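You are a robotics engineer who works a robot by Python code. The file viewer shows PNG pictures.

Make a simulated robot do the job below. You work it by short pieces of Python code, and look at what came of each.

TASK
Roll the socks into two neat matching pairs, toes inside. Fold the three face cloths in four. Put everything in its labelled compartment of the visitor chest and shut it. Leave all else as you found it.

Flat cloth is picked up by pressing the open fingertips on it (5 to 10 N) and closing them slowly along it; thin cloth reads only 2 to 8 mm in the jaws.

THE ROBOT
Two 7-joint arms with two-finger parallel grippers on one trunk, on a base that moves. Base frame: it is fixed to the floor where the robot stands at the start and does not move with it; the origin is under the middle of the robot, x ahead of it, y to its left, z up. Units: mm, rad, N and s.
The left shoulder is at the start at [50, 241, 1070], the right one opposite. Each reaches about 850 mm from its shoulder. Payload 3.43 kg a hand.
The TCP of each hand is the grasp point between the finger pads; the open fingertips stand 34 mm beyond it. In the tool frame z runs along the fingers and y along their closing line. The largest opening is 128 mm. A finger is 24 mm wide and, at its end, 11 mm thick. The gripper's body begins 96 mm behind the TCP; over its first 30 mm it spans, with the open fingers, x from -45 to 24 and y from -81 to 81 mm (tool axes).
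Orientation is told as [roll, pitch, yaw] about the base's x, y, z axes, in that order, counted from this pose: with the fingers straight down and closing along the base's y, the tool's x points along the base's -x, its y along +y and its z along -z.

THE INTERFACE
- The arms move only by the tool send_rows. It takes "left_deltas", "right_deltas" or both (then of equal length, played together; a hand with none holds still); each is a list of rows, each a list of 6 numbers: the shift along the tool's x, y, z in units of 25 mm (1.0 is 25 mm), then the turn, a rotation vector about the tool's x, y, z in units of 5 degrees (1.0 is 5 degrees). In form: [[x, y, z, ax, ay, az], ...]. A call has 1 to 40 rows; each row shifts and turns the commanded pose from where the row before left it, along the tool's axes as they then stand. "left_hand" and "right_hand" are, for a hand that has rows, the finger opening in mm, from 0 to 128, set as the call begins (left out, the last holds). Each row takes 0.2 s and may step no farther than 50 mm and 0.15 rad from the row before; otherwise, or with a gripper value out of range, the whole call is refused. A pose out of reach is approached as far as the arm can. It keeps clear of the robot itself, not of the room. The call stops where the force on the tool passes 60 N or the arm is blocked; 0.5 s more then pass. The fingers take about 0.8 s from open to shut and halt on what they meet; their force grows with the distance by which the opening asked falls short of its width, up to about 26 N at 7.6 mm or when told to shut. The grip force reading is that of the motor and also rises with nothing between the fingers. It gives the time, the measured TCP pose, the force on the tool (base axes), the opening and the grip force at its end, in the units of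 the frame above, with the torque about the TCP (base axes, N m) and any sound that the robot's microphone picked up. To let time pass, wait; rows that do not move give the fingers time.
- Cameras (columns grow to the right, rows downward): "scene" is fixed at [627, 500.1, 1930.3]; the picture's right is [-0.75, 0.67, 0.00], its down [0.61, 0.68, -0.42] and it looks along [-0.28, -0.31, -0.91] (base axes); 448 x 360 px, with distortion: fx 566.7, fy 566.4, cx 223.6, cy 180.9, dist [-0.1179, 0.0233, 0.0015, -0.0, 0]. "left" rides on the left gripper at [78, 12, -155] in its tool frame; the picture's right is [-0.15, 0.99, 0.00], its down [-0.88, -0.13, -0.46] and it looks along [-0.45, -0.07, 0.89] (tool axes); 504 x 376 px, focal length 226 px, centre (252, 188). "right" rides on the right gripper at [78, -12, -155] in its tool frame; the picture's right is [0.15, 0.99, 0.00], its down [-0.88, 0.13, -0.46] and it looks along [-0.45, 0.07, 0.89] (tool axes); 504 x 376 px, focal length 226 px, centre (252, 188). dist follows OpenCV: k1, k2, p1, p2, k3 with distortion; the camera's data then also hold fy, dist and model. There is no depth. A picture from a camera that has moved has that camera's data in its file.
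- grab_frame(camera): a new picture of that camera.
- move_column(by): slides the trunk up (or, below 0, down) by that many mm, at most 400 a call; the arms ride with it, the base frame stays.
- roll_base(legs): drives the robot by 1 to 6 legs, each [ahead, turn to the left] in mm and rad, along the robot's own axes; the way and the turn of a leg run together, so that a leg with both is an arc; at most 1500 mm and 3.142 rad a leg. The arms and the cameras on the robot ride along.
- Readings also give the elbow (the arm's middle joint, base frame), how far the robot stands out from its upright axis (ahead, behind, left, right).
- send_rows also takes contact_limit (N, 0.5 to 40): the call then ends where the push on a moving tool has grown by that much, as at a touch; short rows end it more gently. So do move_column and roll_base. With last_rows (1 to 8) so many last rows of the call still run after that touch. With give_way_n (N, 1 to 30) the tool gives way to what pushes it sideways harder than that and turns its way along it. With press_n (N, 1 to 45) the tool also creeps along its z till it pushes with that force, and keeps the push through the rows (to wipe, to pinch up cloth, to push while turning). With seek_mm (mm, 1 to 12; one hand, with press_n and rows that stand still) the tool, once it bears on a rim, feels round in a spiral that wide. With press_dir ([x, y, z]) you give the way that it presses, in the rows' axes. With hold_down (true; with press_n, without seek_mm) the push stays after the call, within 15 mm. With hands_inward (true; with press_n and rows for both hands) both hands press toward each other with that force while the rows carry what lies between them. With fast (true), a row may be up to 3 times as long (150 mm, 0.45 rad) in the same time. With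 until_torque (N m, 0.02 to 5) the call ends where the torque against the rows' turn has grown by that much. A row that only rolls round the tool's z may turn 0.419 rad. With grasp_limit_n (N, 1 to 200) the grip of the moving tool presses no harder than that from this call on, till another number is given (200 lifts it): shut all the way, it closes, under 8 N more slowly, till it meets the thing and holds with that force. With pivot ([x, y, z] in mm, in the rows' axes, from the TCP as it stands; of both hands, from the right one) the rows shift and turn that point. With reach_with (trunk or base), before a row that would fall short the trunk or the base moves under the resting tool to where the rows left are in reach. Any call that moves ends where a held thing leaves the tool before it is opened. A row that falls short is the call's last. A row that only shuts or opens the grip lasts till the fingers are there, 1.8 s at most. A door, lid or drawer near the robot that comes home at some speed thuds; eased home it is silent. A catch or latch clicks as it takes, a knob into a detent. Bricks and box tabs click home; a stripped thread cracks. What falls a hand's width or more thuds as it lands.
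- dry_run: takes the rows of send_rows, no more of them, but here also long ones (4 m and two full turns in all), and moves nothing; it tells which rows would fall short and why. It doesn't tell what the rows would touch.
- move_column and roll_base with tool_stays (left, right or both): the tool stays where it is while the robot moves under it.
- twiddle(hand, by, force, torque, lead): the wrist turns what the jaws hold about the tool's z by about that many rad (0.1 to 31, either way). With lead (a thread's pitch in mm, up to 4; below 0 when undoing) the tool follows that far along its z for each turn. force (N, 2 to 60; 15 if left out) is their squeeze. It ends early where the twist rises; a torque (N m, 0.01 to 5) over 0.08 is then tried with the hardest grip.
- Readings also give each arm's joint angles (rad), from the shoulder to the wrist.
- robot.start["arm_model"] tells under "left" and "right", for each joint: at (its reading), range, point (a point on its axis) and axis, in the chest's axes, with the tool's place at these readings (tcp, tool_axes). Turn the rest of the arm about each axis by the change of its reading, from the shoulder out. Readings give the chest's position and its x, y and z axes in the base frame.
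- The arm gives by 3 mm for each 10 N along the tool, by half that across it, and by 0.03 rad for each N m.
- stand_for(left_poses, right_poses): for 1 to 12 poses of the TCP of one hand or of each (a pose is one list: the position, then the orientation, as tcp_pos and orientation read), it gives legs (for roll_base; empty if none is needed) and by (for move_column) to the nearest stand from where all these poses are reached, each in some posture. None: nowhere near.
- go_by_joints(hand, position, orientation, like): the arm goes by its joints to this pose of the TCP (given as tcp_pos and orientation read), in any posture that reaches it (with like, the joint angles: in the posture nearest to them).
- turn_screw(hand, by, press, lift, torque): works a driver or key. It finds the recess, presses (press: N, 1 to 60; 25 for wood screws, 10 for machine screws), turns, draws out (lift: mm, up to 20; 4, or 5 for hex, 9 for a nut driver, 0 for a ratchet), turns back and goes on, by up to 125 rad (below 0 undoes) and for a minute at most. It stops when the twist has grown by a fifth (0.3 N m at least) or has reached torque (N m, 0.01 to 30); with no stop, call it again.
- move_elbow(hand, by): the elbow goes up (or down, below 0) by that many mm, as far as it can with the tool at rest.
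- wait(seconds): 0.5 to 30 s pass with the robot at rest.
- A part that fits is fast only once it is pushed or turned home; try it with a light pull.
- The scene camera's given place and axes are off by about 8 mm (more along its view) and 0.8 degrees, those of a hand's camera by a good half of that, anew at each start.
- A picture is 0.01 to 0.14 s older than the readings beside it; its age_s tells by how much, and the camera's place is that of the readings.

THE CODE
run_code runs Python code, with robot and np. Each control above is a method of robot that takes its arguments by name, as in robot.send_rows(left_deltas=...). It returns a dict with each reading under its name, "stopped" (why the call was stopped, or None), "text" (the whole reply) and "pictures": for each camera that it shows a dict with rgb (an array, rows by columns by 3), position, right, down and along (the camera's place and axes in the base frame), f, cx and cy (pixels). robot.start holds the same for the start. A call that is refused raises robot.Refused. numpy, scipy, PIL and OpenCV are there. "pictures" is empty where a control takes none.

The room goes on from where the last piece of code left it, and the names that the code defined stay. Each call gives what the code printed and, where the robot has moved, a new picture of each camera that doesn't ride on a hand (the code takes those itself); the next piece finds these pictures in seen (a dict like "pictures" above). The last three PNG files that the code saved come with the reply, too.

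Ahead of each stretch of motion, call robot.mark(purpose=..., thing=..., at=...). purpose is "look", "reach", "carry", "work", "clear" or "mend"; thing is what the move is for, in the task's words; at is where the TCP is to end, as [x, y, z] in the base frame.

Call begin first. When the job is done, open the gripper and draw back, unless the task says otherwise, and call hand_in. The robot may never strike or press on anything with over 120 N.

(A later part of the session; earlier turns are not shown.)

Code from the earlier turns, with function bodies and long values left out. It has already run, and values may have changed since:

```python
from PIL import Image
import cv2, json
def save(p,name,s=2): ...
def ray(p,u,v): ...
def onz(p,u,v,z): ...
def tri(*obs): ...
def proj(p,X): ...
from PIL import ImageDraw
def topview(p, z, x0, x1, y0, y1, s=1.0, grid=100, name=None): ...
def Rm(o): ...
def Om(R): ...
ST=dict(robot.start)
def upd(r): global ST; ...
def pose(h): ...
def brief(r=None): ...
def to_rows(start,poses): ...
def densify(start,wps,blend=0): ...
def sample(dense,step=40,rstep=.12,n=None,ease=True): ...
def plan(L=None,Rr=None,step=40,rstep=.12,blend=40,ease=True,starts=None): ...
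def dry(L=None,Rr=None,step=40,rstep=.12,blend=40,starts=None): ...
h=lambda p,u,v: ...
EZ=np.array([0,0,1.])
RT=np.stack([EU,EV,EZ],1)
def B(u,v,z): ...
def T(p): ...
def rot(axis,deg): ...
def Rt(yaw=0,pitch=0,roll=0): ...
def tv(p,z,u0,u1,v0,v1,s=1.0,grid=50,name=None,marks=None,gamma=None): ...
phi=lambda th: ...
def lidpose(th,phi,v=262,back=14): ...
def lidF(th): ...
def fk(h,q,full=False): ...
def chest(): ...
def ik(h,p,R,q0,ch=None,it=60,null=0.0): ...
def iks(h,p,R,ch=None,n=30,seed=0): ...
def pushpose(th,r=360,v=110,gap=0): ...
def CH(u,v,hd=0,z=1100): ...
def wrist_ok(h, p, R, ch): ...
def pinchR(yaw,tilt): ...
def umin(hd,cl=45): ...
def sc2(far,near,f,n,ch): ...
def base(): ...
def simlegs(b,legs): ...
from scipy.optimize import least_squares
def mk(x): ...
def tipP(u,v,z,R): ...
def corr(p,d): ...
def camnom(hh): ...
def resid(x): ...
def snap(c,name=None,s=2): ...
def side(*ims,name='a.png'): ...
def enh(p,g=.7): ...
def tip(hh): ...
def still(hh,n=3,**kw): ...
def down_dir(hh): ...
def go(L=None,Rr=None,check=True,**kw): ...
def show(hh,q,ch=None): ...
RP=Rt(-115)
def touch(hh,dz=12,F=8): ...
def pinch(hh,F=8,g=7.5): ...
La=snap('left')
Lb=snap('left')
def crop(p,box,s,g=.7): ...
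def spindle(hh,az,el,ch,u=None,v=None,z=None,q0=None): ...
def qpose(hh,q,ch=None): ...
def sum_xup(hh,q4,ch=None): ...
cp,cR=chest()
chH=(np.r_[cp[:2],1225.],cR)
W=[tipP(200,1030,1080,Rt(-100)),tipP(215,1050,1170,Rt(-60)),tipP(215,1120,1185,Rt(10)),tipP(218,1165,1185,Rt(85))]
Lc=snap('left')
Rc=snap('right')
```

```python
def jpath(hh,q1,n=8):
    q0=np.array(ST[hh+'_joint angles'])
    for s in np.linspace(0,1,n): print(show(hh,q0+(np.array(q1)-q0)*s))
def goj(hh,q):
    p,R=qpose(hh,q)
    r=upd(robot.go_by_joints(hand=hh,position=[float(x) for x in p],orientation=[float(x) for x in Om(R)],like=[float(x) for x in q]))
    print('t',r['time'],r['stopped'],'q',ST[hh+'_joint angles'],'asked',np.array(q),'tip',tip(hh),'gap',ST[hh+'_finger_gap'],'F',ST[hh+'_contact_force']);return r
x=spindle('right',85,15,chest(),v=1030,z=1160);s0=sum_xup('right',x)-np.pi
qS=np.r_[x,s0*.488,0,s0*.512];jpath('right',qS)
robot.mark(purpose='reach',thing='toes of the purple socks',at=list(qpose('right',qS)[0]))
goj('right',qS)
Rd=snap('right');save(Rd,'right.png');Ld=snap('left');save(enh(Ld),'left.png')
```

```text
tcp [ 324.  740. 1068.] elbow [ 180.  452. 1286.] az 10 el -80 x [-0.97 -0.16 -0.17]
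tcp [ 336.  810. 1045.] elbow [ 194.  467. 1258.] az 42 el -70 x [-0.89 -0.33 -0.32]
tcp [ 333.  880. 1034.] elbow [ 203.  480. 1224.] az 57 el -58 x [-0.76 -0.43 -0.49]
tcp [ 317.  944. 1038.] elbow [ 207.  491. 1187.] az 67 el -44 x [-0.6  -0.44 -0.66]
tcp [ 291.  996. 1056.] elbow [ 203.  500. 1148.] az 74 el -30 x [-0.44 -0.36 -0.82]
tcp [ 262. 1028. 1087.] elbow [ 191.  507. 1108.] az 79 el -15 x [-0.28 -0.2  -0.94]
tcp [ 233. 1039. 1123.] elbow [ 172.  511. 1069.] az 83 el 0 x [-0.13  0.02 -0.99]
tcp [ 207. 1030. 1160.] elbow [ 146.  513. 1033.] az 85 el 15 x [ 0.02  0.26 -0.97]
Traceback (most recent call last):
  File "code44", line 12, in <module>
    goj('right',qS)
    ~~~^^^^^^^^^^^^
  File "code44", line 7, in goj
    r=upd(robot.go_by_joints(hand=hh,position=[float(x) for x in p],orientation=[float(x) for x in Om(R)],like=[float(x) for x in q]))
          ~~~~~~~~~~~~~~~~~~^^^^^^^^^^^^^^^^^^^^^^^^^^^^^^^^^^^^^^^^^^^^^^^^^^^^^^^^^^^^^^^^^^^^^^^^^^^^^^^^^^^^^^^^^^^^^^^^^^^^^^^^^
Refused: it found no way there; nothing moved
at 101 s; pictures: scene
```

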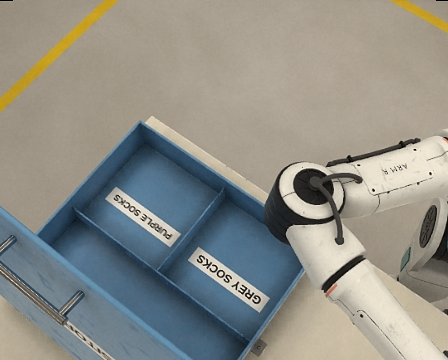

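```python
q0=np.array(ST['right_joint angles'])
Wp=[qpose('right',q0+(qS-q0)*s) for s in np.linspace(0,1,9)[1:]]
r=dry(Rr=Wp,blend=0);print(r.keys())
pS,RS=qpose('right',qS);print(pS,Om(RS))
print(robot.stand_for(right_poses=[[float(x) for x in list(pS)+list(Om(RS))]]))
```

```text
every row is in reach
dict_keys(['stopped', 'text', 'every row is in reach', 'pictures'])
[ 288.09  940.66 1160.04] [-3.14 -1.31 -1.46]
{'stopped': None, 'text': 'legs: []\nby: 0.0', 'legs': [], 'by': 0.0, 'pictures': {}}
at 101 s; pictures: scene
```

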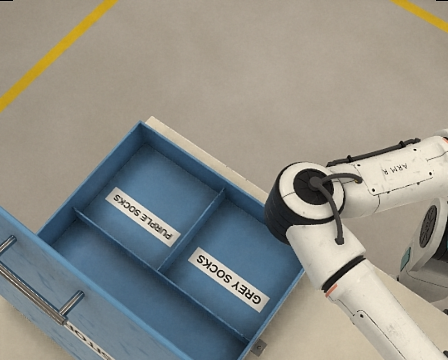

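```python
base_rows=to_rows(pose('right'),Wp)
def tryrows(hh,rows):
    try: return robot.dry_run(**{hh+'_deltas':rows})['text']
    except robot.Refused as e: return 'refused '+str(e)
print(tryrows('right',base_rows+[[0,0,0,0,0,4.]]*27))
print(tryrows('right',base_rows+[[0,0,0,0,0,-2.]]*10))
```

```text
every row is in reach
right hand would fall short: row 12, 13, 14, 15, 16, 17, 18 (row 12: joint 5, 7 at its end (1 is at the shoulder); short by 2.0 mm and 0.14 rad; another posture of the arm reaches the last pose; with reach_with the robot looks for a place from which the rows are in reach)
at 101 s; pictures: scene
```

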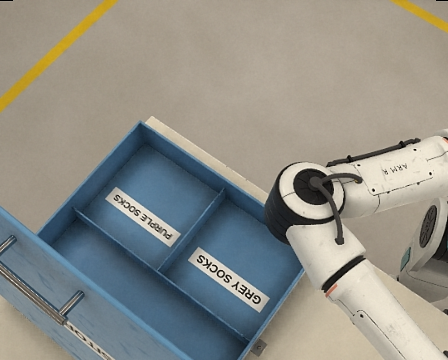

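```python
go(Rr=Wp,blend=0,step=45,rstep=.13,right_hand=56)
print(ST['right_joint angles'],qS,tip('left'),tip('right'))
print(tryrows('right',[[0,0,0,0,0,4.]]*27))
Rd=snap('right');save(Rd,'right.png');Ld=snap('left');save(enh(Ld),'left.png')
```

```text
t 105.3 stopped None
  left [272.0, 1074.5, 1220.1] [0.004, -0.002, 1.686] F [0.9, 0.5, 0.0] gap 6.3 g 8.4
  right [288.5, 941.0, 1159.5] [3.135, -1.312, -1.449] F [-1.3, 0.6, -0.8] gap 56.4 g 0.2
   right joints allow a turn about the tool's z of: [6.283, -0.524]
[0.682, 0.66, -0.991, 2.086, -2.831, 0.0, -2.498] [ 0.68  0.66 -0.99  2.09 -2.6   0.   -2.73] [ 218.46 1164.41 1186.1 ] [ 210.78 1062.98 1168.2 ]
every row is in reach
at 105 s; pictures: scene, right.png, left.png
```

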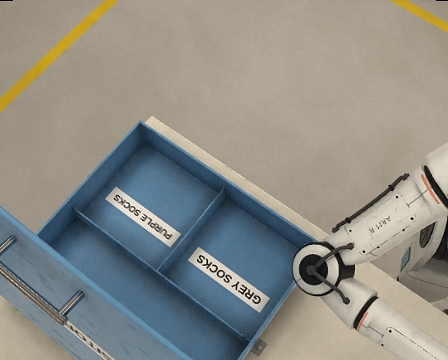

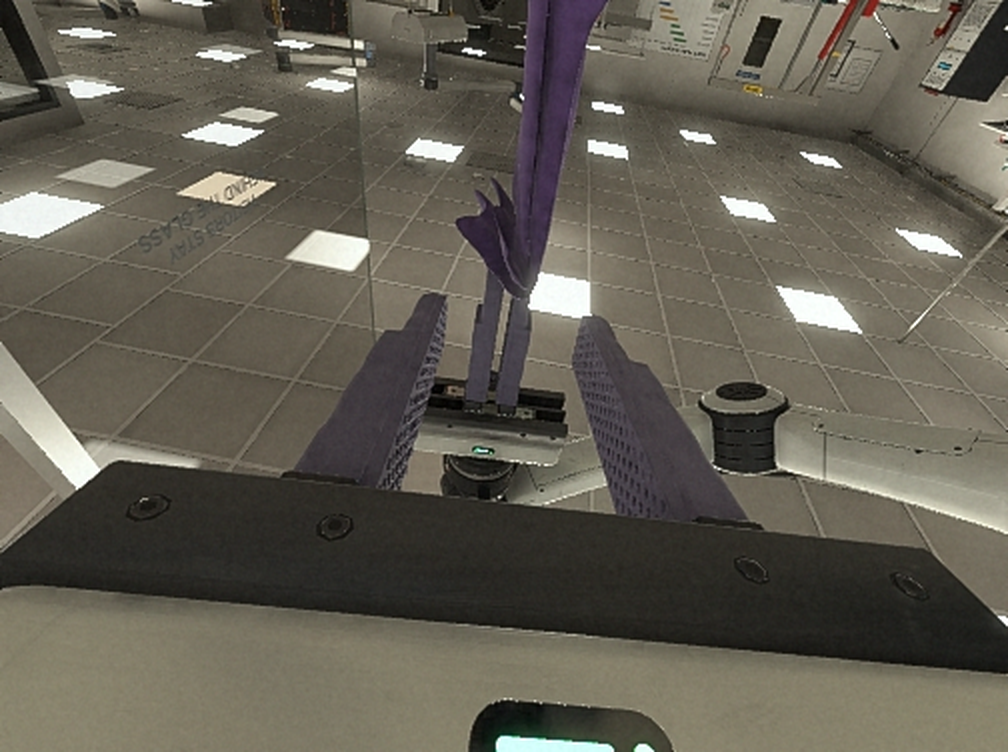

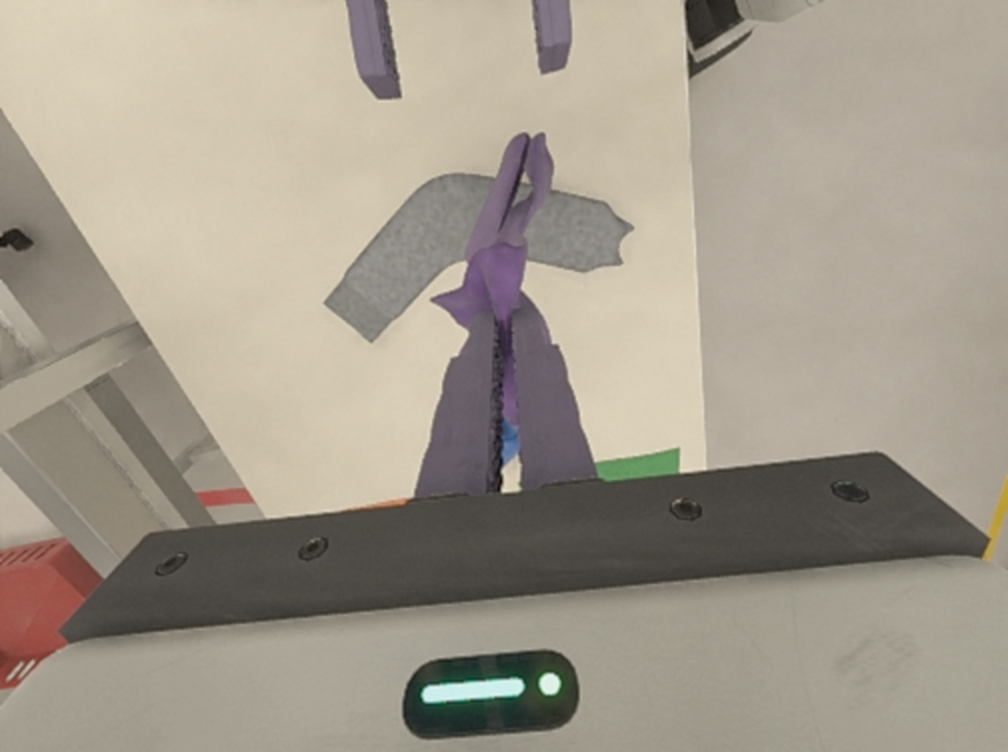

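```python
print('spike',T(tri(h(Ld,430,300),h(Rd,457,222))[0]),tri(h(Ld,430,300),h(Rd,457,222))[1])
x,e=tri(h(Ld,497,246),h(Rd,518,296));print('pleat end',T(x),e)
for z in(850,880,910,950,1000): print(z,T(onz(Ld,525/2,133/2,z)),T(onz(Ld,540/2,133/2,z)))
print('pred left tips in right',proj(Rd,[pose('left')[0]+pose('left')[1]@np.array([12,s*9,34.]) for s in(-1,1)])[0]*2)
print('pred right tips in left',proj(Ld,[pose('right')[0]+pose('right')[1]@np.array([-12,s*28,34.]) for s in(-1,1)])[0]*2)
side(crop(Rd,(200,0,320,200),4.5,.6),crop(Ld,(190,0,310,200),4.5))
```

```text
spike [ 254.75 1147.72 1161.49] [0.6, 0.6]
pleat end [ 213.81 1124.7  1188.15] [1.7, 1.7]
850 [ 177.68 1084.86  850.  ] [ 162.61 1088.36  850.  ]
880 [ 179.27 1085.08  880.  ] [ 165.06 1088.38  880.  ]
910 [ 180.86 1085.29  910.  ] [ 167.51 1088.39  910.  ]
950 [ 182.98 1085.58  950.  ] [ 170.77 1088.42  950.  ]
1000 [ 185.64 1085.95 1000.  ] [ 174.85 1088.45 1000.  ]
pred left tips in right [[499.76 265.54]
 [528.61 269.68]]
pred right tips in left [[393.21  73.6 ]
 [544.92  47.61]]
at 105 s; pictures: a.png
```

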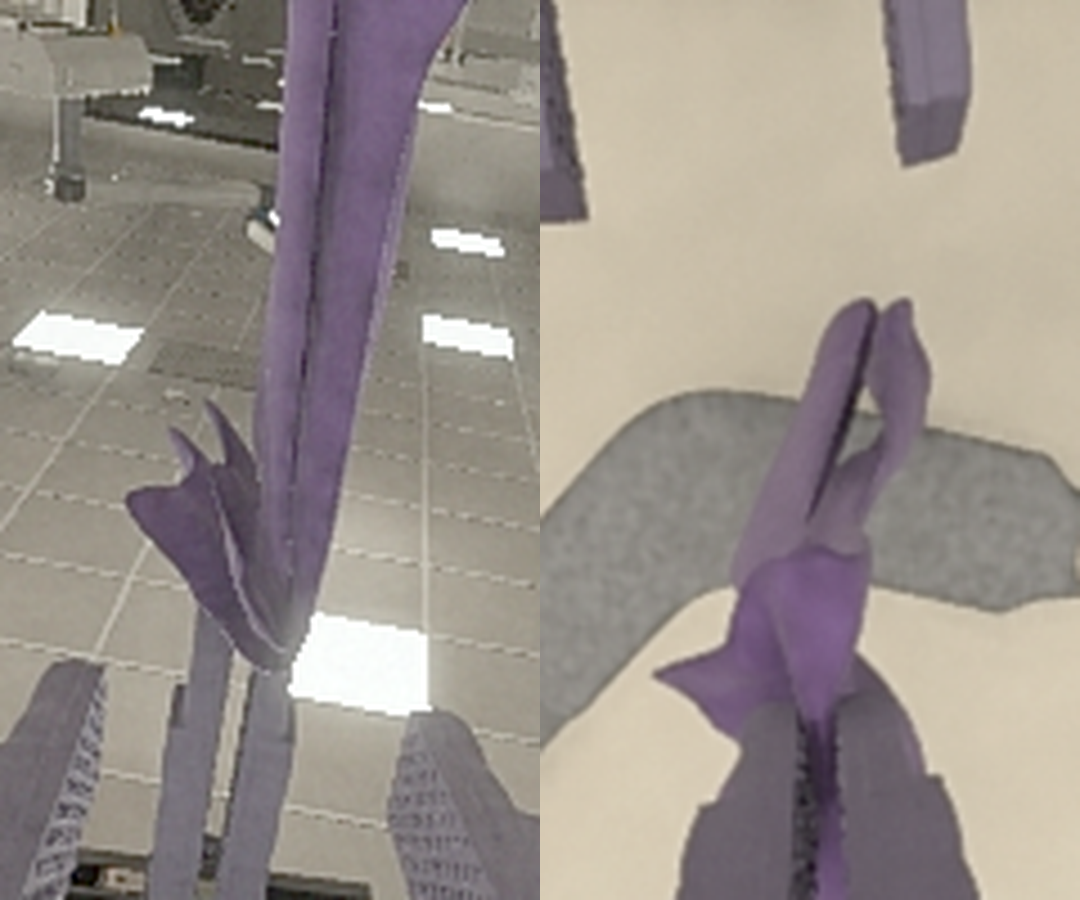

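```python
robot.mark(purpose='work',thing='purple socks',at=list(pose('right')[0]))
pR,RR=pose('right');tR=T(pR)
go(L=[tipP(tR[0]+4,1090,1184,Rt(85)),tipP(tR[0]-1,tR[1],tR[2]+19,Rt(85))],Rr=[(pR,RR)],right_hand=96,step=22)
Le=snap('left');Re=snap('right');side(crop(Re,(130,0,390,260),2.6,.6),crop(Le,(130,0,390,260),2.6))
print(tip('left'),T(pose('right')[0]))
```

```text
t 107.4 stopped None
  left [287.0, 940.8, 1212.1] [-0.002, 0.0, 1.688] F [0.3, 3.0, 1.9] gap 6.3 g 8.5
  right [288.4, 941.1, 1159.5] [3.133, -1.312, -1.447] F [-1.5, 0.6, -1.4] gap 96.3 g 0.1
   left joints allow a turn about the tool's z of: [5.236, -1.222] | right joints allow a turn about the tool's z of: [6.283, -0.524]
[ 206.46 1030.34 1178.1 ] [ 207.83 1030.36 1159.5 ]
at 107 s; pictures: scene, a.png
```

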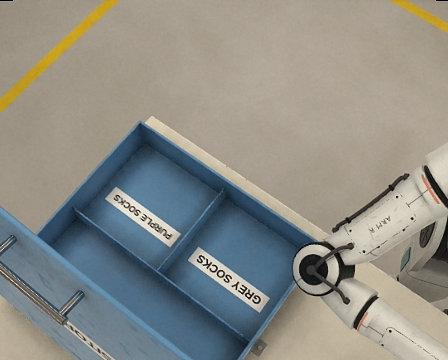

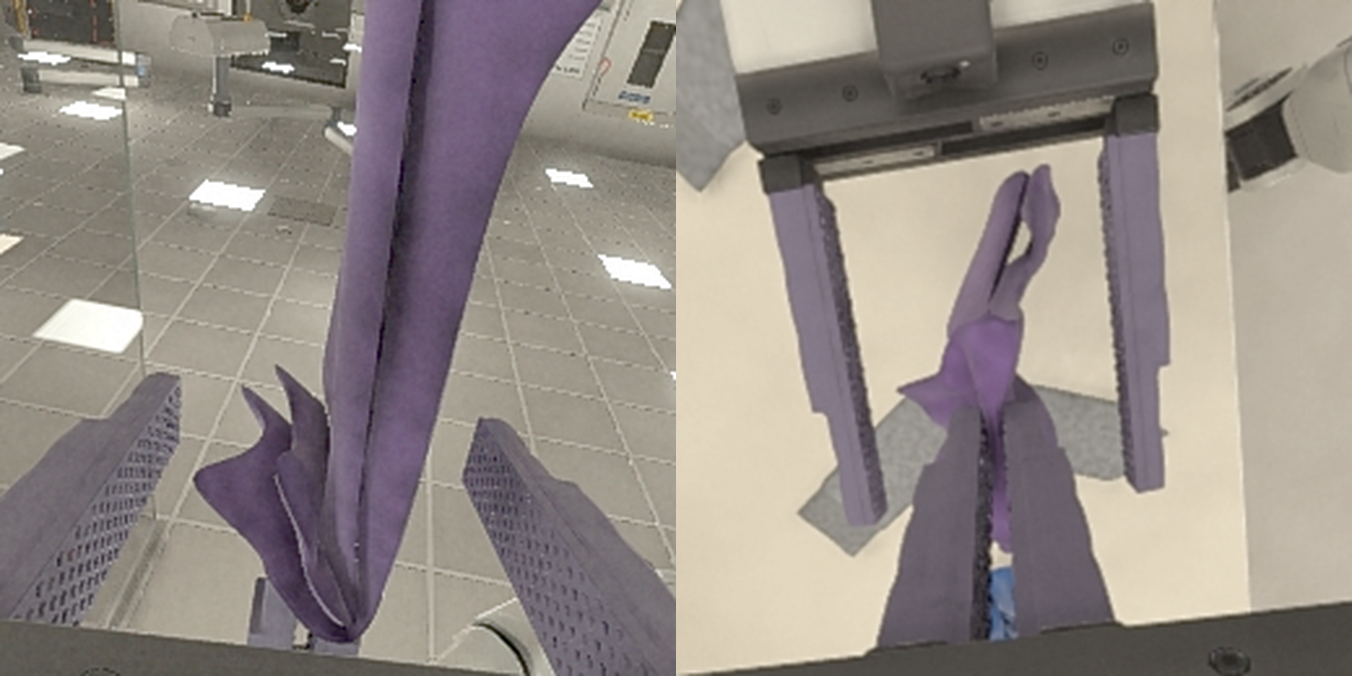

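```python
r=still('right',2,right_hand=0,grasp_limit_n=10);brief(r)
Lf=snap('left');Rf=snap('right');side(crop(Rf,(130,0,390,260),2.6,.6),crop(Lf,(130,0,390,260),2.6))
```

```text
t 114.6 stopped None
  left [287.4, 940.8, 1212.5] [-0.004, 0.002, 1.686] F [0.6, 2.9, 3.0] gap 6.6 g 9.0
  right [287.8, 940.6, 1159.2] [3.128, -1.313, -1.44] F [-2.2, 0.9, -0.8] gap 8.1 g 11.0
   right joints allow a turn about the tool's z of: [6.283, -0.524]
at 115 s; pictures: scene, a.png
```

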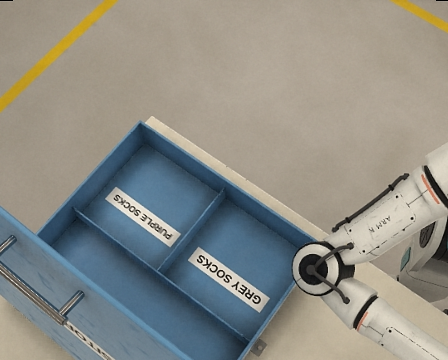

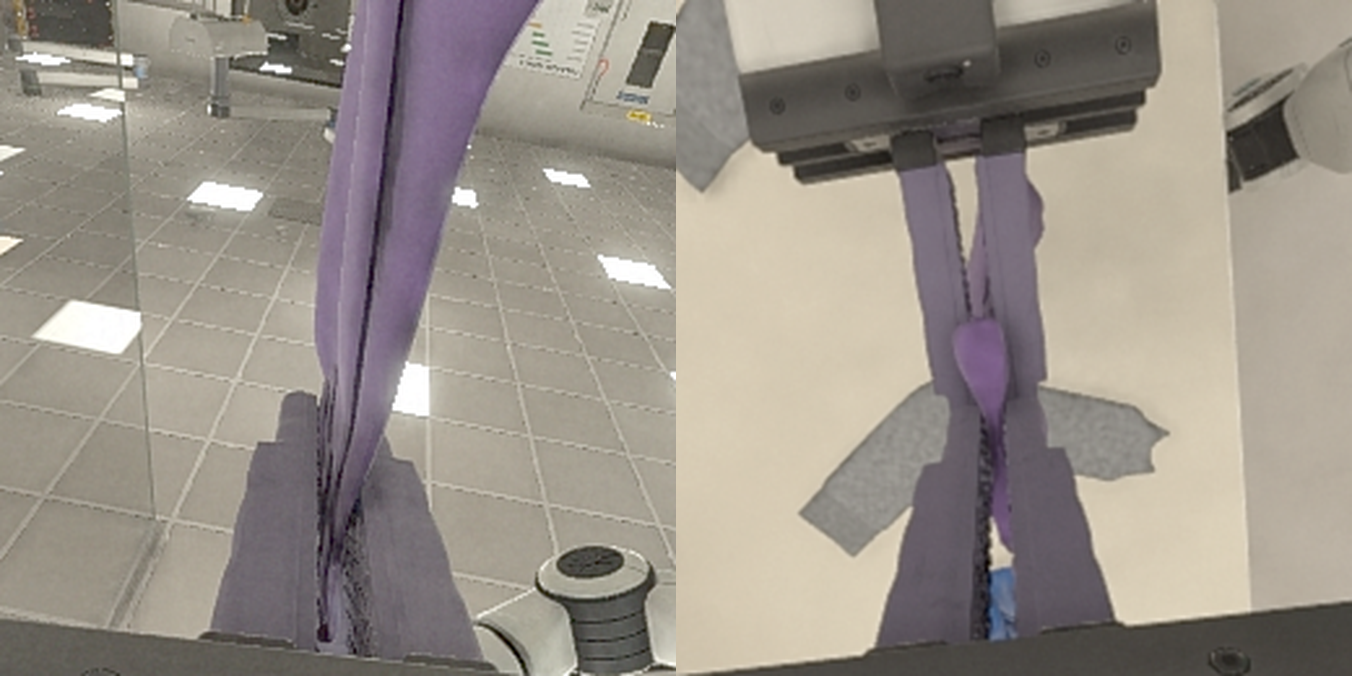

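```python
robot.mark(purpose='clear',thing='purple socks',at=list(B(75,1080,1140)))
r=still('left',1,left_hand=30,grasp_limit_n=200)
t=tip('left')
go(L=[tipP(t[0],t[1]+3,t[2]+55,Rt(85)),tipP(120,1075,1225,Rt(85,8)),tipP(80,1085,1120,Rt(85,18))],step=40)
Lg=snap('left');Rg=snap('right')
def plane_view(p,hh='right',s=3,x0=-330,x1=60,z0=-130,z1=130,R=None,off=0):
    "view on the vertical plane through the spindle axis; right = toward the tips, up = normal to the axis"
    pp,RR=pose(hh) if R is None else R;a=RR[:,2];n=np.cross(a,EZ);n/=np.linalg.norm(n);up=np.cross(n,a)
    zs=np.arange(z0,z1,1/s);xs=np.arange(x1,x0,-1/s);Xx,Zz=np.meshgrid(xs,zs,indexing='ij')
    uv,dd=proj(p,pp+n*off+np.outer(Zz.ravel(),a)+np.outer(Xx.ravel(),up));uv[dd<1]=-10
    im=cv2.remap(enh(p)['rgb'],uv[:,0].reshape(Xx.shape).astype('f'),uv[:,1].reshape(Xx.shape).astype('f'),cv2.INTER_CUBIC)
    ov=Image.fromarray(im.copy());d=ImageDraw.Draw(ov)
    for z in range(-120,z1,40): d.line([((z-z0)*s,0),((z-z0)*s,ov.height)],fill=(0,255,255));d.text(((z-z0)*s+2,2),str(z),fill=(255,0,0))
    for x in range(40,x0,-40): d.line([(0,(x1-x)*s),(ov.width,(x1-x)*s)],fill=(0,255,255));d.text((2,(x1-x)*s),str(x),fill=(255,0,0))
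    return Image.blend(Image.fromarray(im),ov,.5)
side(plane_view(Lg,s=2),crop(Lg,(0,0,504,376),1.8))
```

```text
t 117.5 stopped None
  left [142.1, 965.7, 1152.5] [-0.312, -0.03, 1.691] F [0.6, 0.9, 1.3] gap 29.4 g 0.0
  right [288.0, 940.5, 1159.3] [3.126, -1.313, -1.44] F [-1.6, 0.1, -0.4] gap 8.4 g 11.5
   left joints allow a turn about the tool's z of: [5.585, -0.698]
at 117 s; pictures: scene, a.png
```

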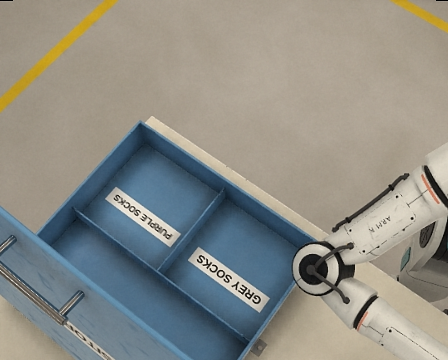

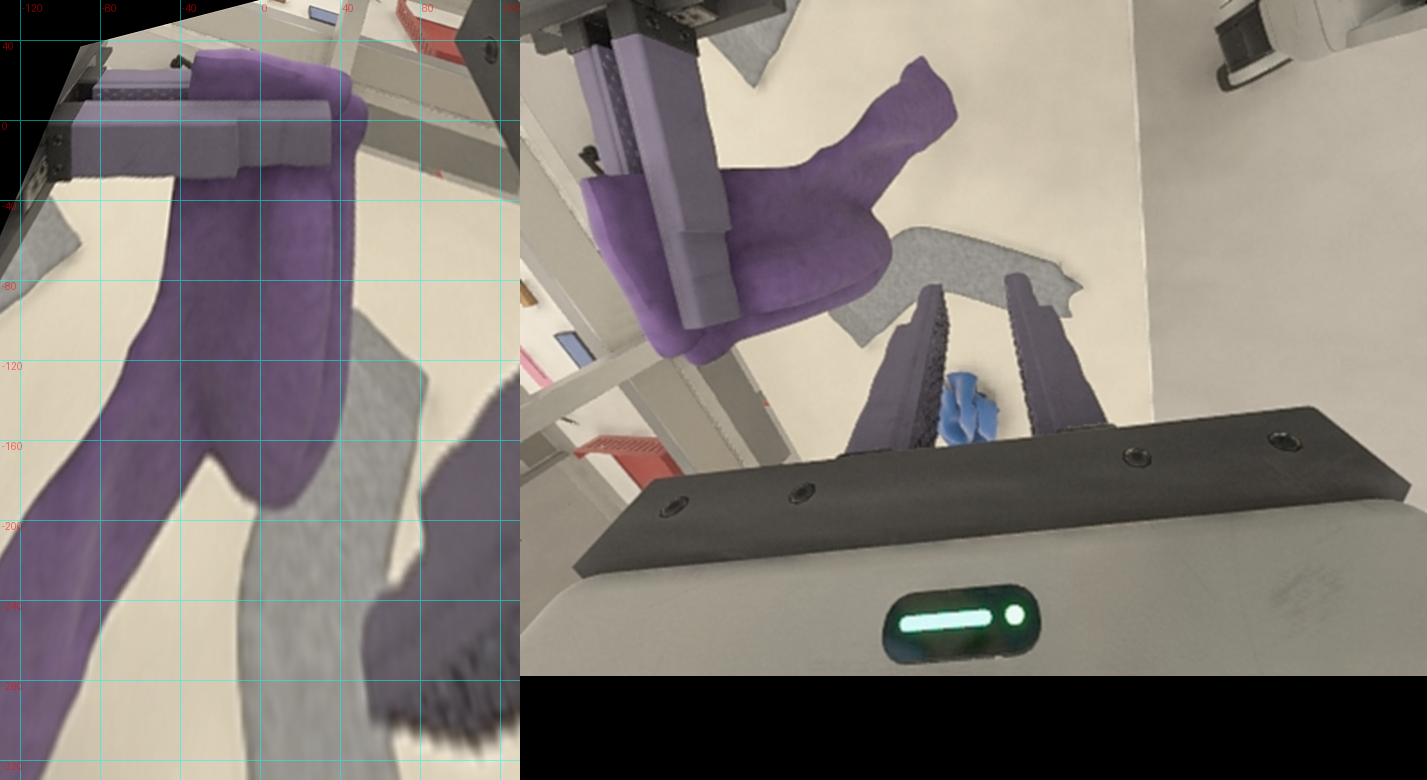

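```python
def windpath(az,el,v,z,dsum,n=None,rate=13):
    q0=np.array(ST['right_joint angles']);x=spindle('right',az,el,chest(),v=v,z=z,q0=q0[:4])
    s0=q0[4]+q0[6];n=n or int(np.ceil(abs(dsum)/rate))
    out=[]
    for s in np.linspace(0,1,n+1)[1:]:
        sm=s0+np.radians(dsum)*s;out.append(qpose('right',np.r_[q0[:4]+(x-q0[:4])*s,sm/2,q0[5]*(1-s),sm/2]))
    return out
def wind(az,el,v,z,dsum,rate=7.5,**kw):
    W=windpath(az,el,v,z,dsum,rate=rate);rows=to_rows(pose('right'),W)
    t=tryrows('right',rows)
    if 'every row' not in t: raise RuntimeError(t)
    r=upd(robot.send_rows(right_deltas=rows,**kw));q=ST['right_joint angles']
    print('t',r['time'],r['stopped'],q,'sum',round(q[4]+q[6],2),show('right',np.array(q)),'gap',ST['right_finger_gap'])
robot.mark(purpose='work',thing='roll of purple socks',at=list(pose('right')[0]))
wind(85,8,1030,1135,180)
Lh=snap('left');Rh=snap('right')
side(crop(Lh,(0,0,300,260),2.6),crop(Rh,(120,0,400,280),2.4))
```

```text
t 122.6 None [0.578, 0.588, -0.801, 2.019, -1.602, 0.26, -0.742] sum -2.34 tcp [ 233. 1031. 1135.] elbow [ 129.  524. 1010.] az 85 el 8 x [-0.12 -0.13  0.98] gap 8.1
at 123 s; pictures: scene, a.png
```

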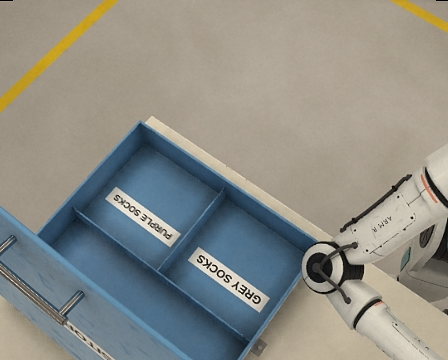

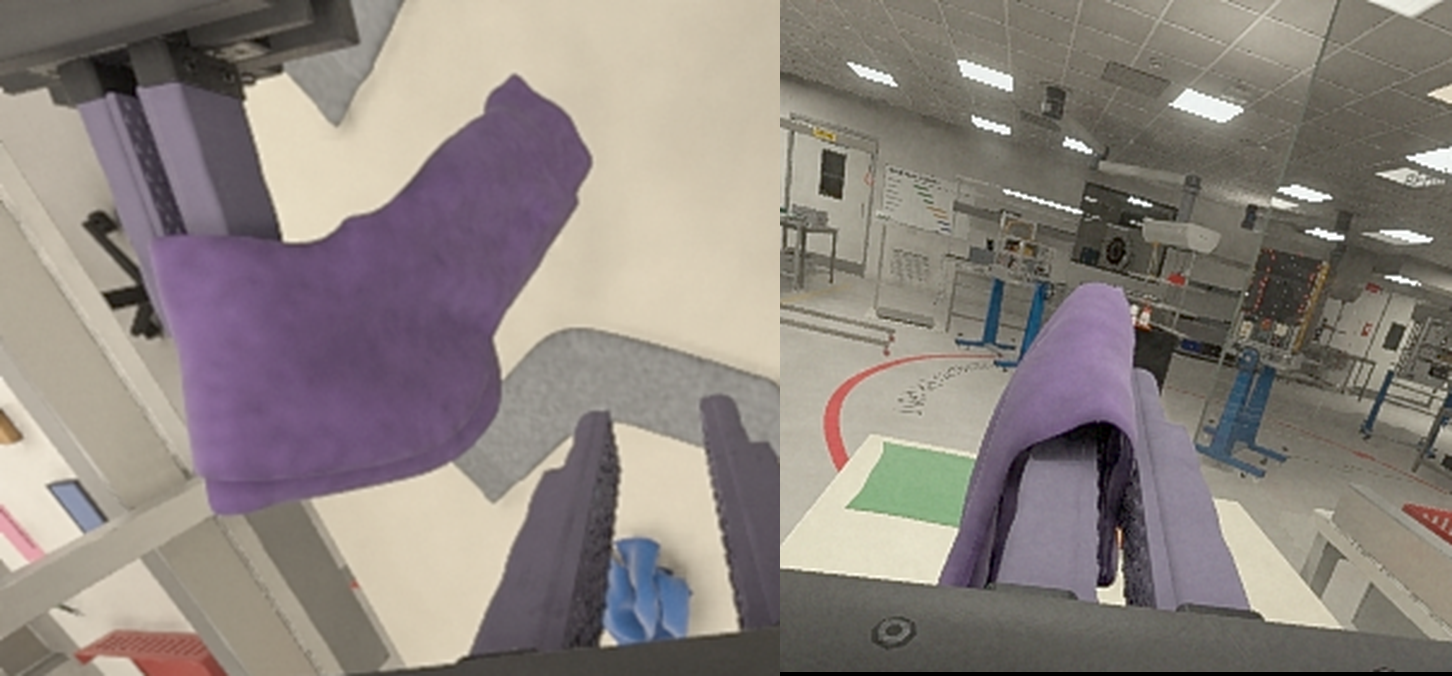

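```python
wind(85,-24,1030,1065,150)
Li=snap('left');Ri=snap('right')
side(crop(Li,(0,0,300,260),2.6),crop(Ri,(120,0,400,280),2.4))
plane_view(Li,s=2.5,x0=-240).save('b.png')
```

```text
Traceback (most recent call last):
  File "code53", line 2, in <module>
    wind(85,-24,1030,1065,150)
    ~~~~^^^^^^^^^^^^^^^^^^^^^^
  File "code52", line 13, in wind
    r=upd(robot.send_rows(right_deltas=rows,**kw));q=ST['right_joint angles']
          ~~~~~~~~~~~~~~~^^^^^^^^^^^^^^^^^^^^^^^^
Refused: row 1 steps farther than a row can; nothing moved
at 124 s; pictures: scene
```

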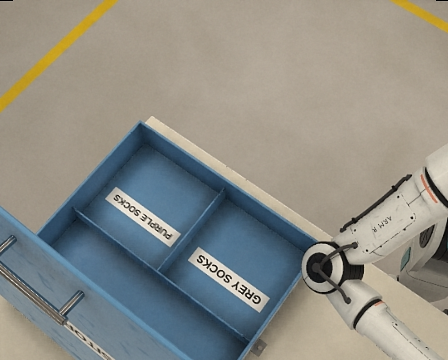

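```python
def Rsp(az,el,roll):
    "tool z along (az,el) in the table frame; roll 0 = camera on top"
    z=RT@np.array([np.cos(np.radians(el))*np.cos(np.radians(az)),np.cos(np.radians(el))*np.sin(np.radians(az)),np.sin(np.radians(el))])
    x=EZ-z*z[2];x/=np.linalg.norm(x);return rot(z,roll)@np.stack([x,np.cross(z,x),z],1)
def spstate(hh='right'):
    p,R=pose(hh);z=RT.T@R[:,2];az,el=np.degrees(np.arctan2(z[1],z[0])),np.degrees(np.arcsin(z[2]))
    R_=Rsp(az,el,0);return T(p),az,el,np.degrees(np.arctan2(R[:,0]@R_[:,1],R[:,0]@R_[:,0]))
def windposes(st,segs,rate=7.5,step=25):
    p,az,el,ro=st;out=[]
    for (p1,az1,el1,dr) in segs:
        n=int(np.ceil(max(np.linalg.norm([dr,az1-az,el1-el])/rate,np.linalg.norm(np.array(p1)-p)/step)))
        for s in np.linspace(0,1,n+1)[1:]:
            out.append((B(*(p+(np.array(p1)-p)*s)),Rsp(az+(az1-az)*s,el+(el1-el)*s,ro+dr*s)))
        p,az,el,ro=np.array(p1,float),az1,el1,ro+dr
    return out
def spos(az,el,v,z,hh='right'):
    x=spindle(hh,az,el,chest(),v=v,z=z);return T(qpose(hh,np.r_[x,0,0,0])[0])
def wind(segs,test=None,**kw):
    rows=to_rows(pose('right'),windposes(spstate(),segs))
    t=tryrows('right',rows if not test else to_rows(pose('right'),windposes(spstate(),segs+test,rate=18,step=60)))
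    if 'every row' not in t: raise RuntimeError(t)
    for i in range(0,len(rows),40): r=upd(robot.send_rows(right_deltas=rows[i:i+40],**kw))
    q=ST['right_joint angles']
    print('t',r['time'],r['stopped'],q,'sum',round(q[4]+q[6],2),spstate(),'gap',ST['right_finger_gap'],ST['right_contact_force'])
print(spstate())
s1=(spos(85,-24,1030,1065),85,-24,150);s2=(spos(85,-24,1030,1020),85,-24,140);s3=(spos(85,-17,1035,840),85,-17,77)
print(s1,s2,s3)
wind([s1],test=[s2,s3])
Li=snap('left');Ri=snap('right')
side(crop(Li,(0,0,300,260),2.6),crop(Ri,(120,0,400,280),2.4))
plane_view(Li,s=2.5,x0=-240).save('b.png')
```

```text
(array([ 232.72, 1030.76, 1134.6 ]), np.float64(85.26504608936445), np.float64(8.277858335896491), np.float64(-6.344619404638744))
(array([ 284.89, 1030.  , 1065.  ]), 85, -24, 150) (array([ 290.18, 1030.  , 1020.  ]), 85, -24, 140) (array([ 190.48, 1035.  ,  840.  ]), 85, -17, 77)
t 128.1 None [0.627, 0.321, -0.504, 1.873, -2.049, 1.134, 2.154] sum 0.1 (array([ 284.17, 1029.28, 1065.7 ]), np.float64(84.6008680347074), np.float64(-24.232890891408662), np.float64(143.5892608416912)) gap 8.4 [-4.3, -0.2, 1.4]
at 128 s; pictures: scene, a.png, b.png
```

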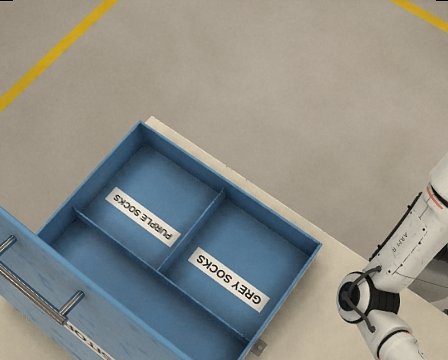

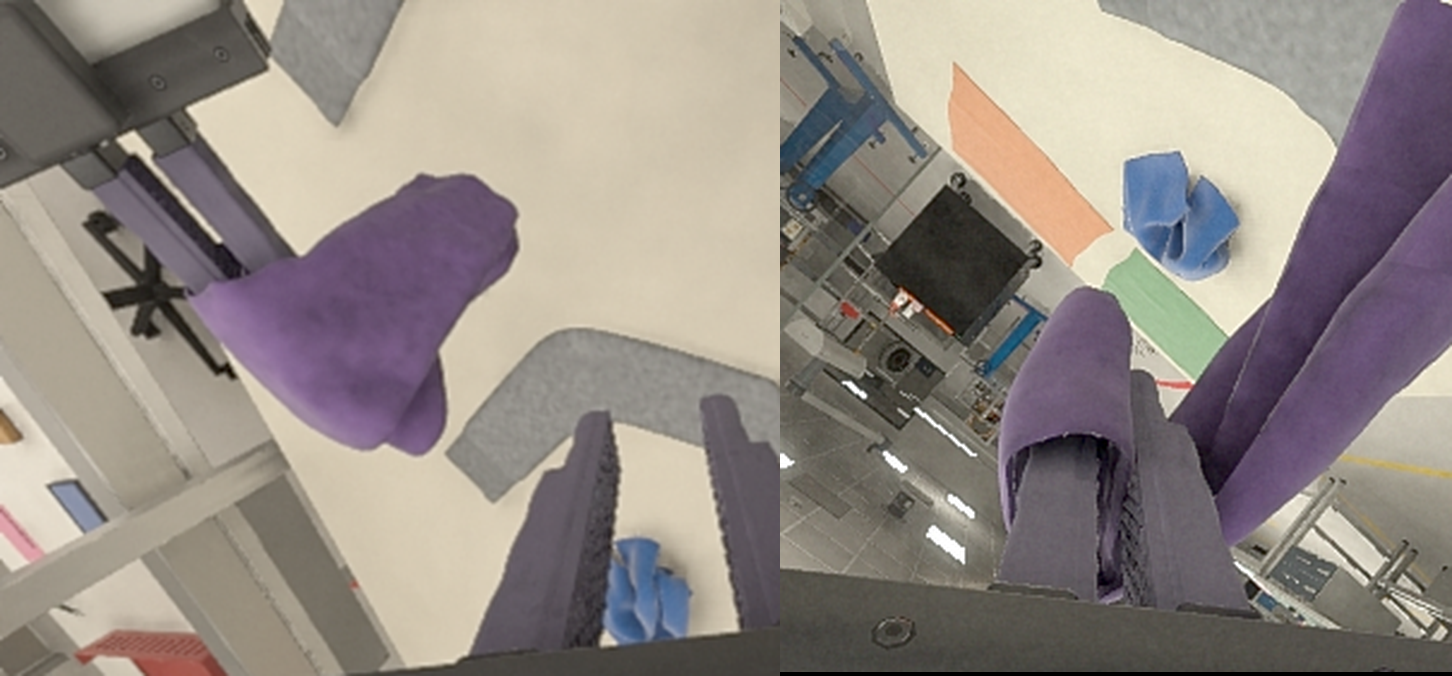

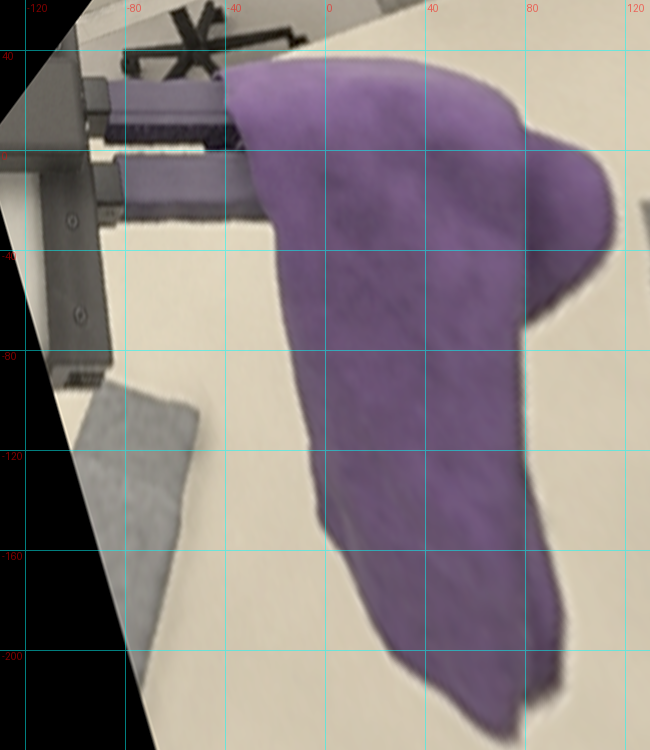

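```python
pR,RR=pose('right')
print('left cam in spindle frame',Rsp(84.6,-24.2,0).T@(Li['position']-pR))
save(enh(Ri),'right.png');save(enh(Li),'left.png')
```

```text
left cam in spindle frame [ 193.91 -272.58 -138.45]
at 128 s; pictures: right.png, left.png
```

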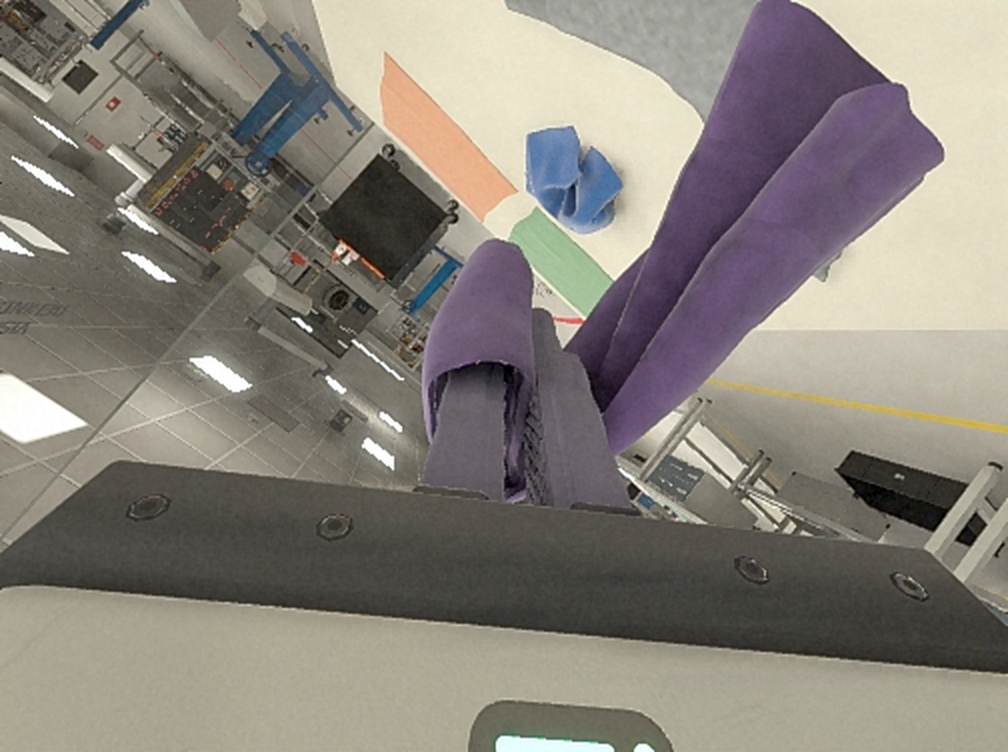

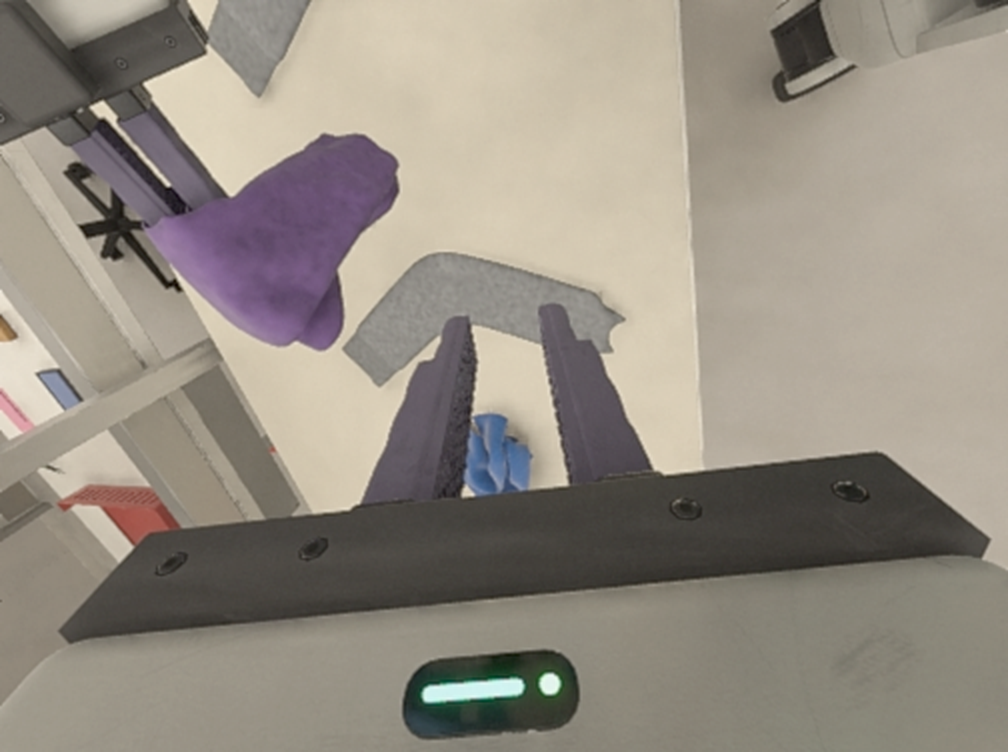

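```python
s2=(spos(85,-4,1030,1060),85,-4,120);s3=(spos(85,-8,1030,1000),85,-8,96)
print(s2,s3)
print(tryrows('right',to_rows(pose('right'),windposes(spstate(),[s2,s3]))))
```

```text
(array([ 251.3, 1030. , 1060. ]), 85, -4, 120) (array([ 241.43, 1030.  , 1000.  ]), 85, -8, 96)
right hand would fall short: row 12, 13, 14, 15, 16, 17, 18, 19, 20, 21, 22, 23, 24, 25, 26, 27, 28, 29, 30 (row 12: the arm would meet the robot's body; short by 2.0 mm and 0.122 rad; another posture of the arm reaches the last pose; with reach_with the robot looks for a place from which the rows are in reach)
at 130 s; pictures: scene
```

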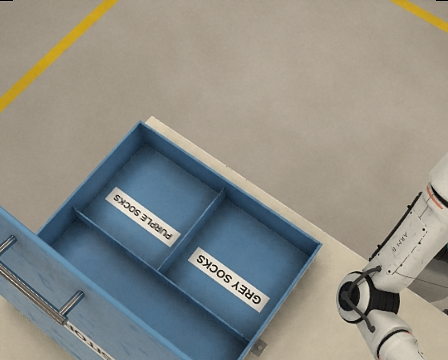

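```python
q=np.array(ST['right_joint angles']);print(show('right',np.r_[q[:4],0,0,0]),ST['right_elbow'])
import re
def firstfail(t):
    if 'every row' in t: return None
    m=re.search(r'\(row (\d+): ([^;]*)',t);return (int(m.group(1)),m.group(2)) if m else t
for az,el,z in((85,-4,1060),(85,0,1060),(75,-4,1060),(85,-8,1030),(85,5,1060),(95,-4,1060),(85,-4,1000)):
    for pre_ in(0,30):
        try:p1=spos(az,el,1030,z)
        except AssertionError: continue
        W=windposes(spstate(),[(p1,az,el,pre_)]);rows=to_rows(pose('right'),W);n=len(rows)
        rem=216-pre_;k=int(np.ceil(rem/10))
        print(az,el,z,pre_,p1,n,k,firstfail(tryrows('right',rows+[[0,0,0,0,0,rem/k/5]]*k)))
```

```text
tcp [ 354.  981. 1304.] elbow [134. 602. 994.] az 62 el 37 x [ 0.78  0.11 -0.62] [303.0, 506.9, 994.0]
85 -4 1060 0 [ 251.3 1030.  1060. ] 3 22 None
85 -4 1060 30 [ 251.3 1030.  1060. ] 5 19 None
85 0 1060 0 [ 230.05 1030.   1060.  ] 4 22 None
85 0 1060 30 [ 230.05 1030.   1060.  ] 6 19 None
75 -4 1060 0 [ 350.64 1030.   1060.  ] 3 22 None
75 -4 1060 30 [ 350.64 1030.   1060.  ] 5 19 None
85 -8 1030 0 [ 256.09 1030.   1030.  ] 3 22 None
85 -8 1030 30 [ 256.09 1030.   1030.  ] 5 19 None
85 5 1060 0 [ 193.41 1030.   1060.  ] 4 22 None
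85 5 1060 30 [ 193.41 1030.   1060.  ] 6 19 None
95 -4 1060 0 [ 156.73 1030.   1060.  ] 6 22 None
95 -4 1060 30 [ 156.73 1030.   1060.  ] 6 19 None
85 -4 1000 0 [ 214.93 1030.   1000.  ] 4 22 None
85 -4 1000 30 [ 214.93 1030.   1000.  ] 5 19 None
at 130 s; pictures: scene
```

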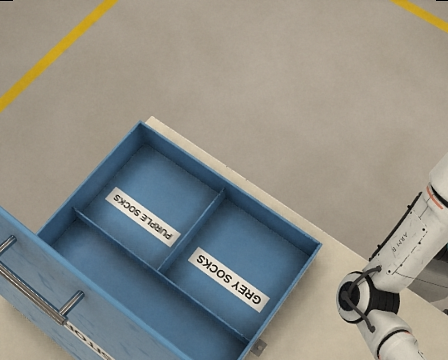

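```python
p1=spos(85,0,1030,1060)
rows=to_rows(pose('right'),windposes(spstate(),[(p1,85,0,30)]))+[[0,0,0,0,0,2.]]*10
r=upd(robot.send_rows(right_deltas=rows));brief(r);print(ST['right_joint angles'],spstate())
Lj=snap('left');Rj=snap('right')
side(crop(Lj,(0,0,300,260),2.6),crop(Rj,(120,0,400,280),2.4))
plane_view(Lj,s=2.5,x0=-240).save('b.png')
```

```text
t 134.4 stopped None
  left [142.2, 965.9, 1152.8] [-0.309, -0.03, 1.691] F [0.5, 1.3, 1.2] gap 29.4 g 0.0
  right [310.6, 945.1, 1059.7] [1.576, 0.065, 0.119] F [-2.3, 0.3, -0.4] gap 8.4 g 11.6
   right joints allow a turn about the tool's z of: [3.142, -6.283]
[0.833, 0.749, -1.25, 1.965, -0.384, 0.012, 3.028] (array([ 230.38, 1029.81, 1059.7 ]), np.float64(85.1988315782966), np.float64(0.2975188899442862), np.float64(-86.27572405029781))
at 134 s; pictures: scene, a.png, b.png
```

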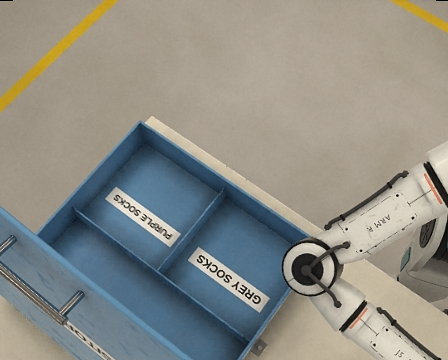

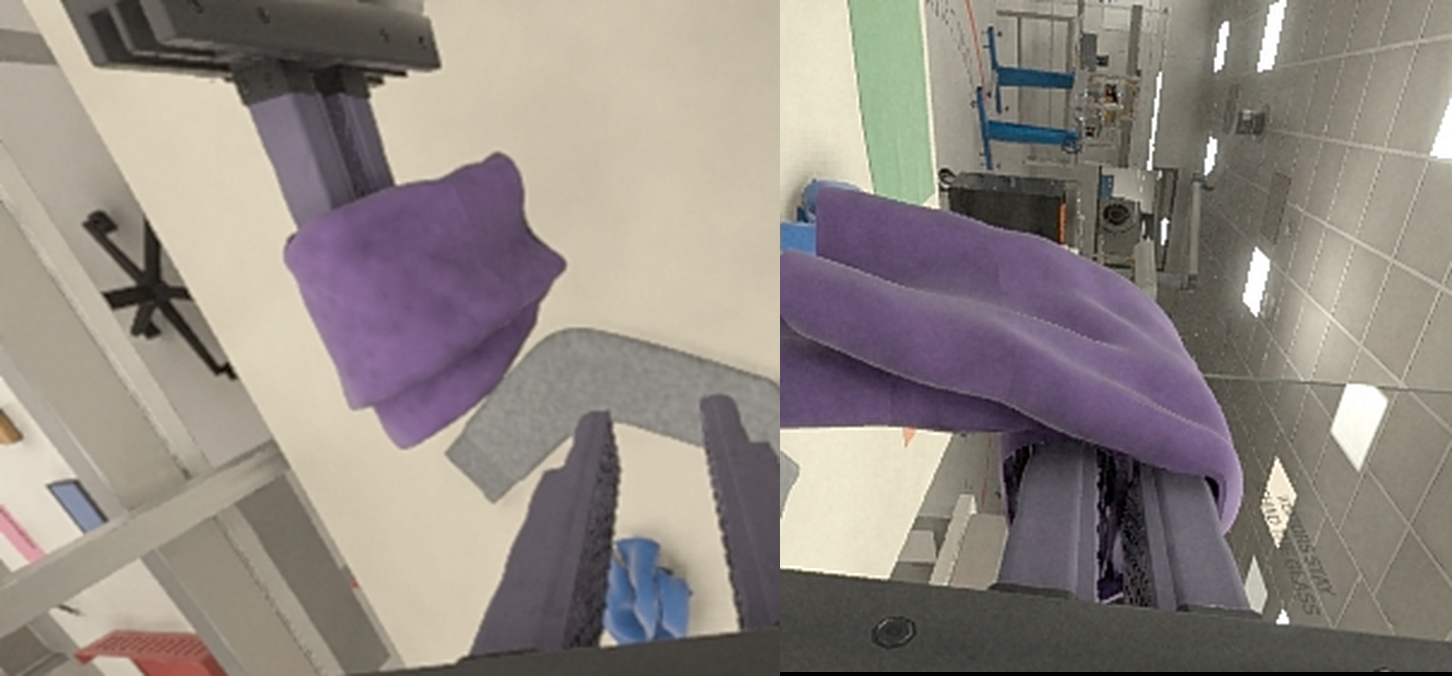

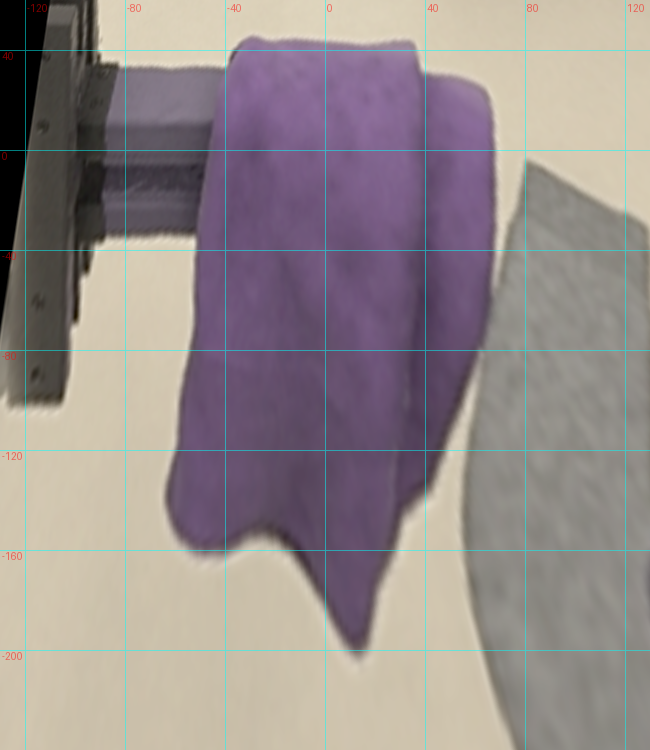

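```python
rows=[[0,0,0,0,0,86.3/9/5]]*9
st=spstate();st2=(st[0],st[1],st[2],0.)
segs=[((262,1035,960),85,-8,0),((255,1035,895),85,-12,0),((215,1035,855),85,-14,0),((170,1035,840),85,-14,0)]
W=windposes(st2,segs,step=22)
rows2=to_rows((B(*st[0]),Rsp(st[1],st[2],0)),W)
print(tryrows('right',rows+rows2),len(rows2))
r=upd(robot.send_rows(right_deltas=rows+rows2[:5]));brief(r);print(ST['right_joint angles'],spstate())
Lk=snap('left');Rk=snap('right')
side(crop(Lk,(0,0,300,260),2.6),crop(Rk,(120,0,400,280),2.4))
plane_view(Lk,s=2.5,x0=-200).save('b.png')
```

```text
every row is in reach 14
t 139.7 stopped None
  left [142.3, 965.7, 1152.8] [-0.309, -0.03, 1.691] F [0.3, 0.6, 0.6] gap 29.4 g 0.0
  right [340.6, 956.0, 960.1] [0.024, 1.429, -1.433] F [-2.9, 0.8, -0.9] gap 8.4 g 11.7
   right joints allow a turn about the tool's z of: [0.0, -6.283]
[1.211, 0.667, -1.861, 1.712, 1.321, 0.309, 3.012] (array([ 261.96, 1034.45,  960.1 ]), np.float64(84.90611391360945), np.float64(-8.121975579737404), np.float64(-0.19628172498717994))
at 140 s; pictures: scene, a.png, b.png
```

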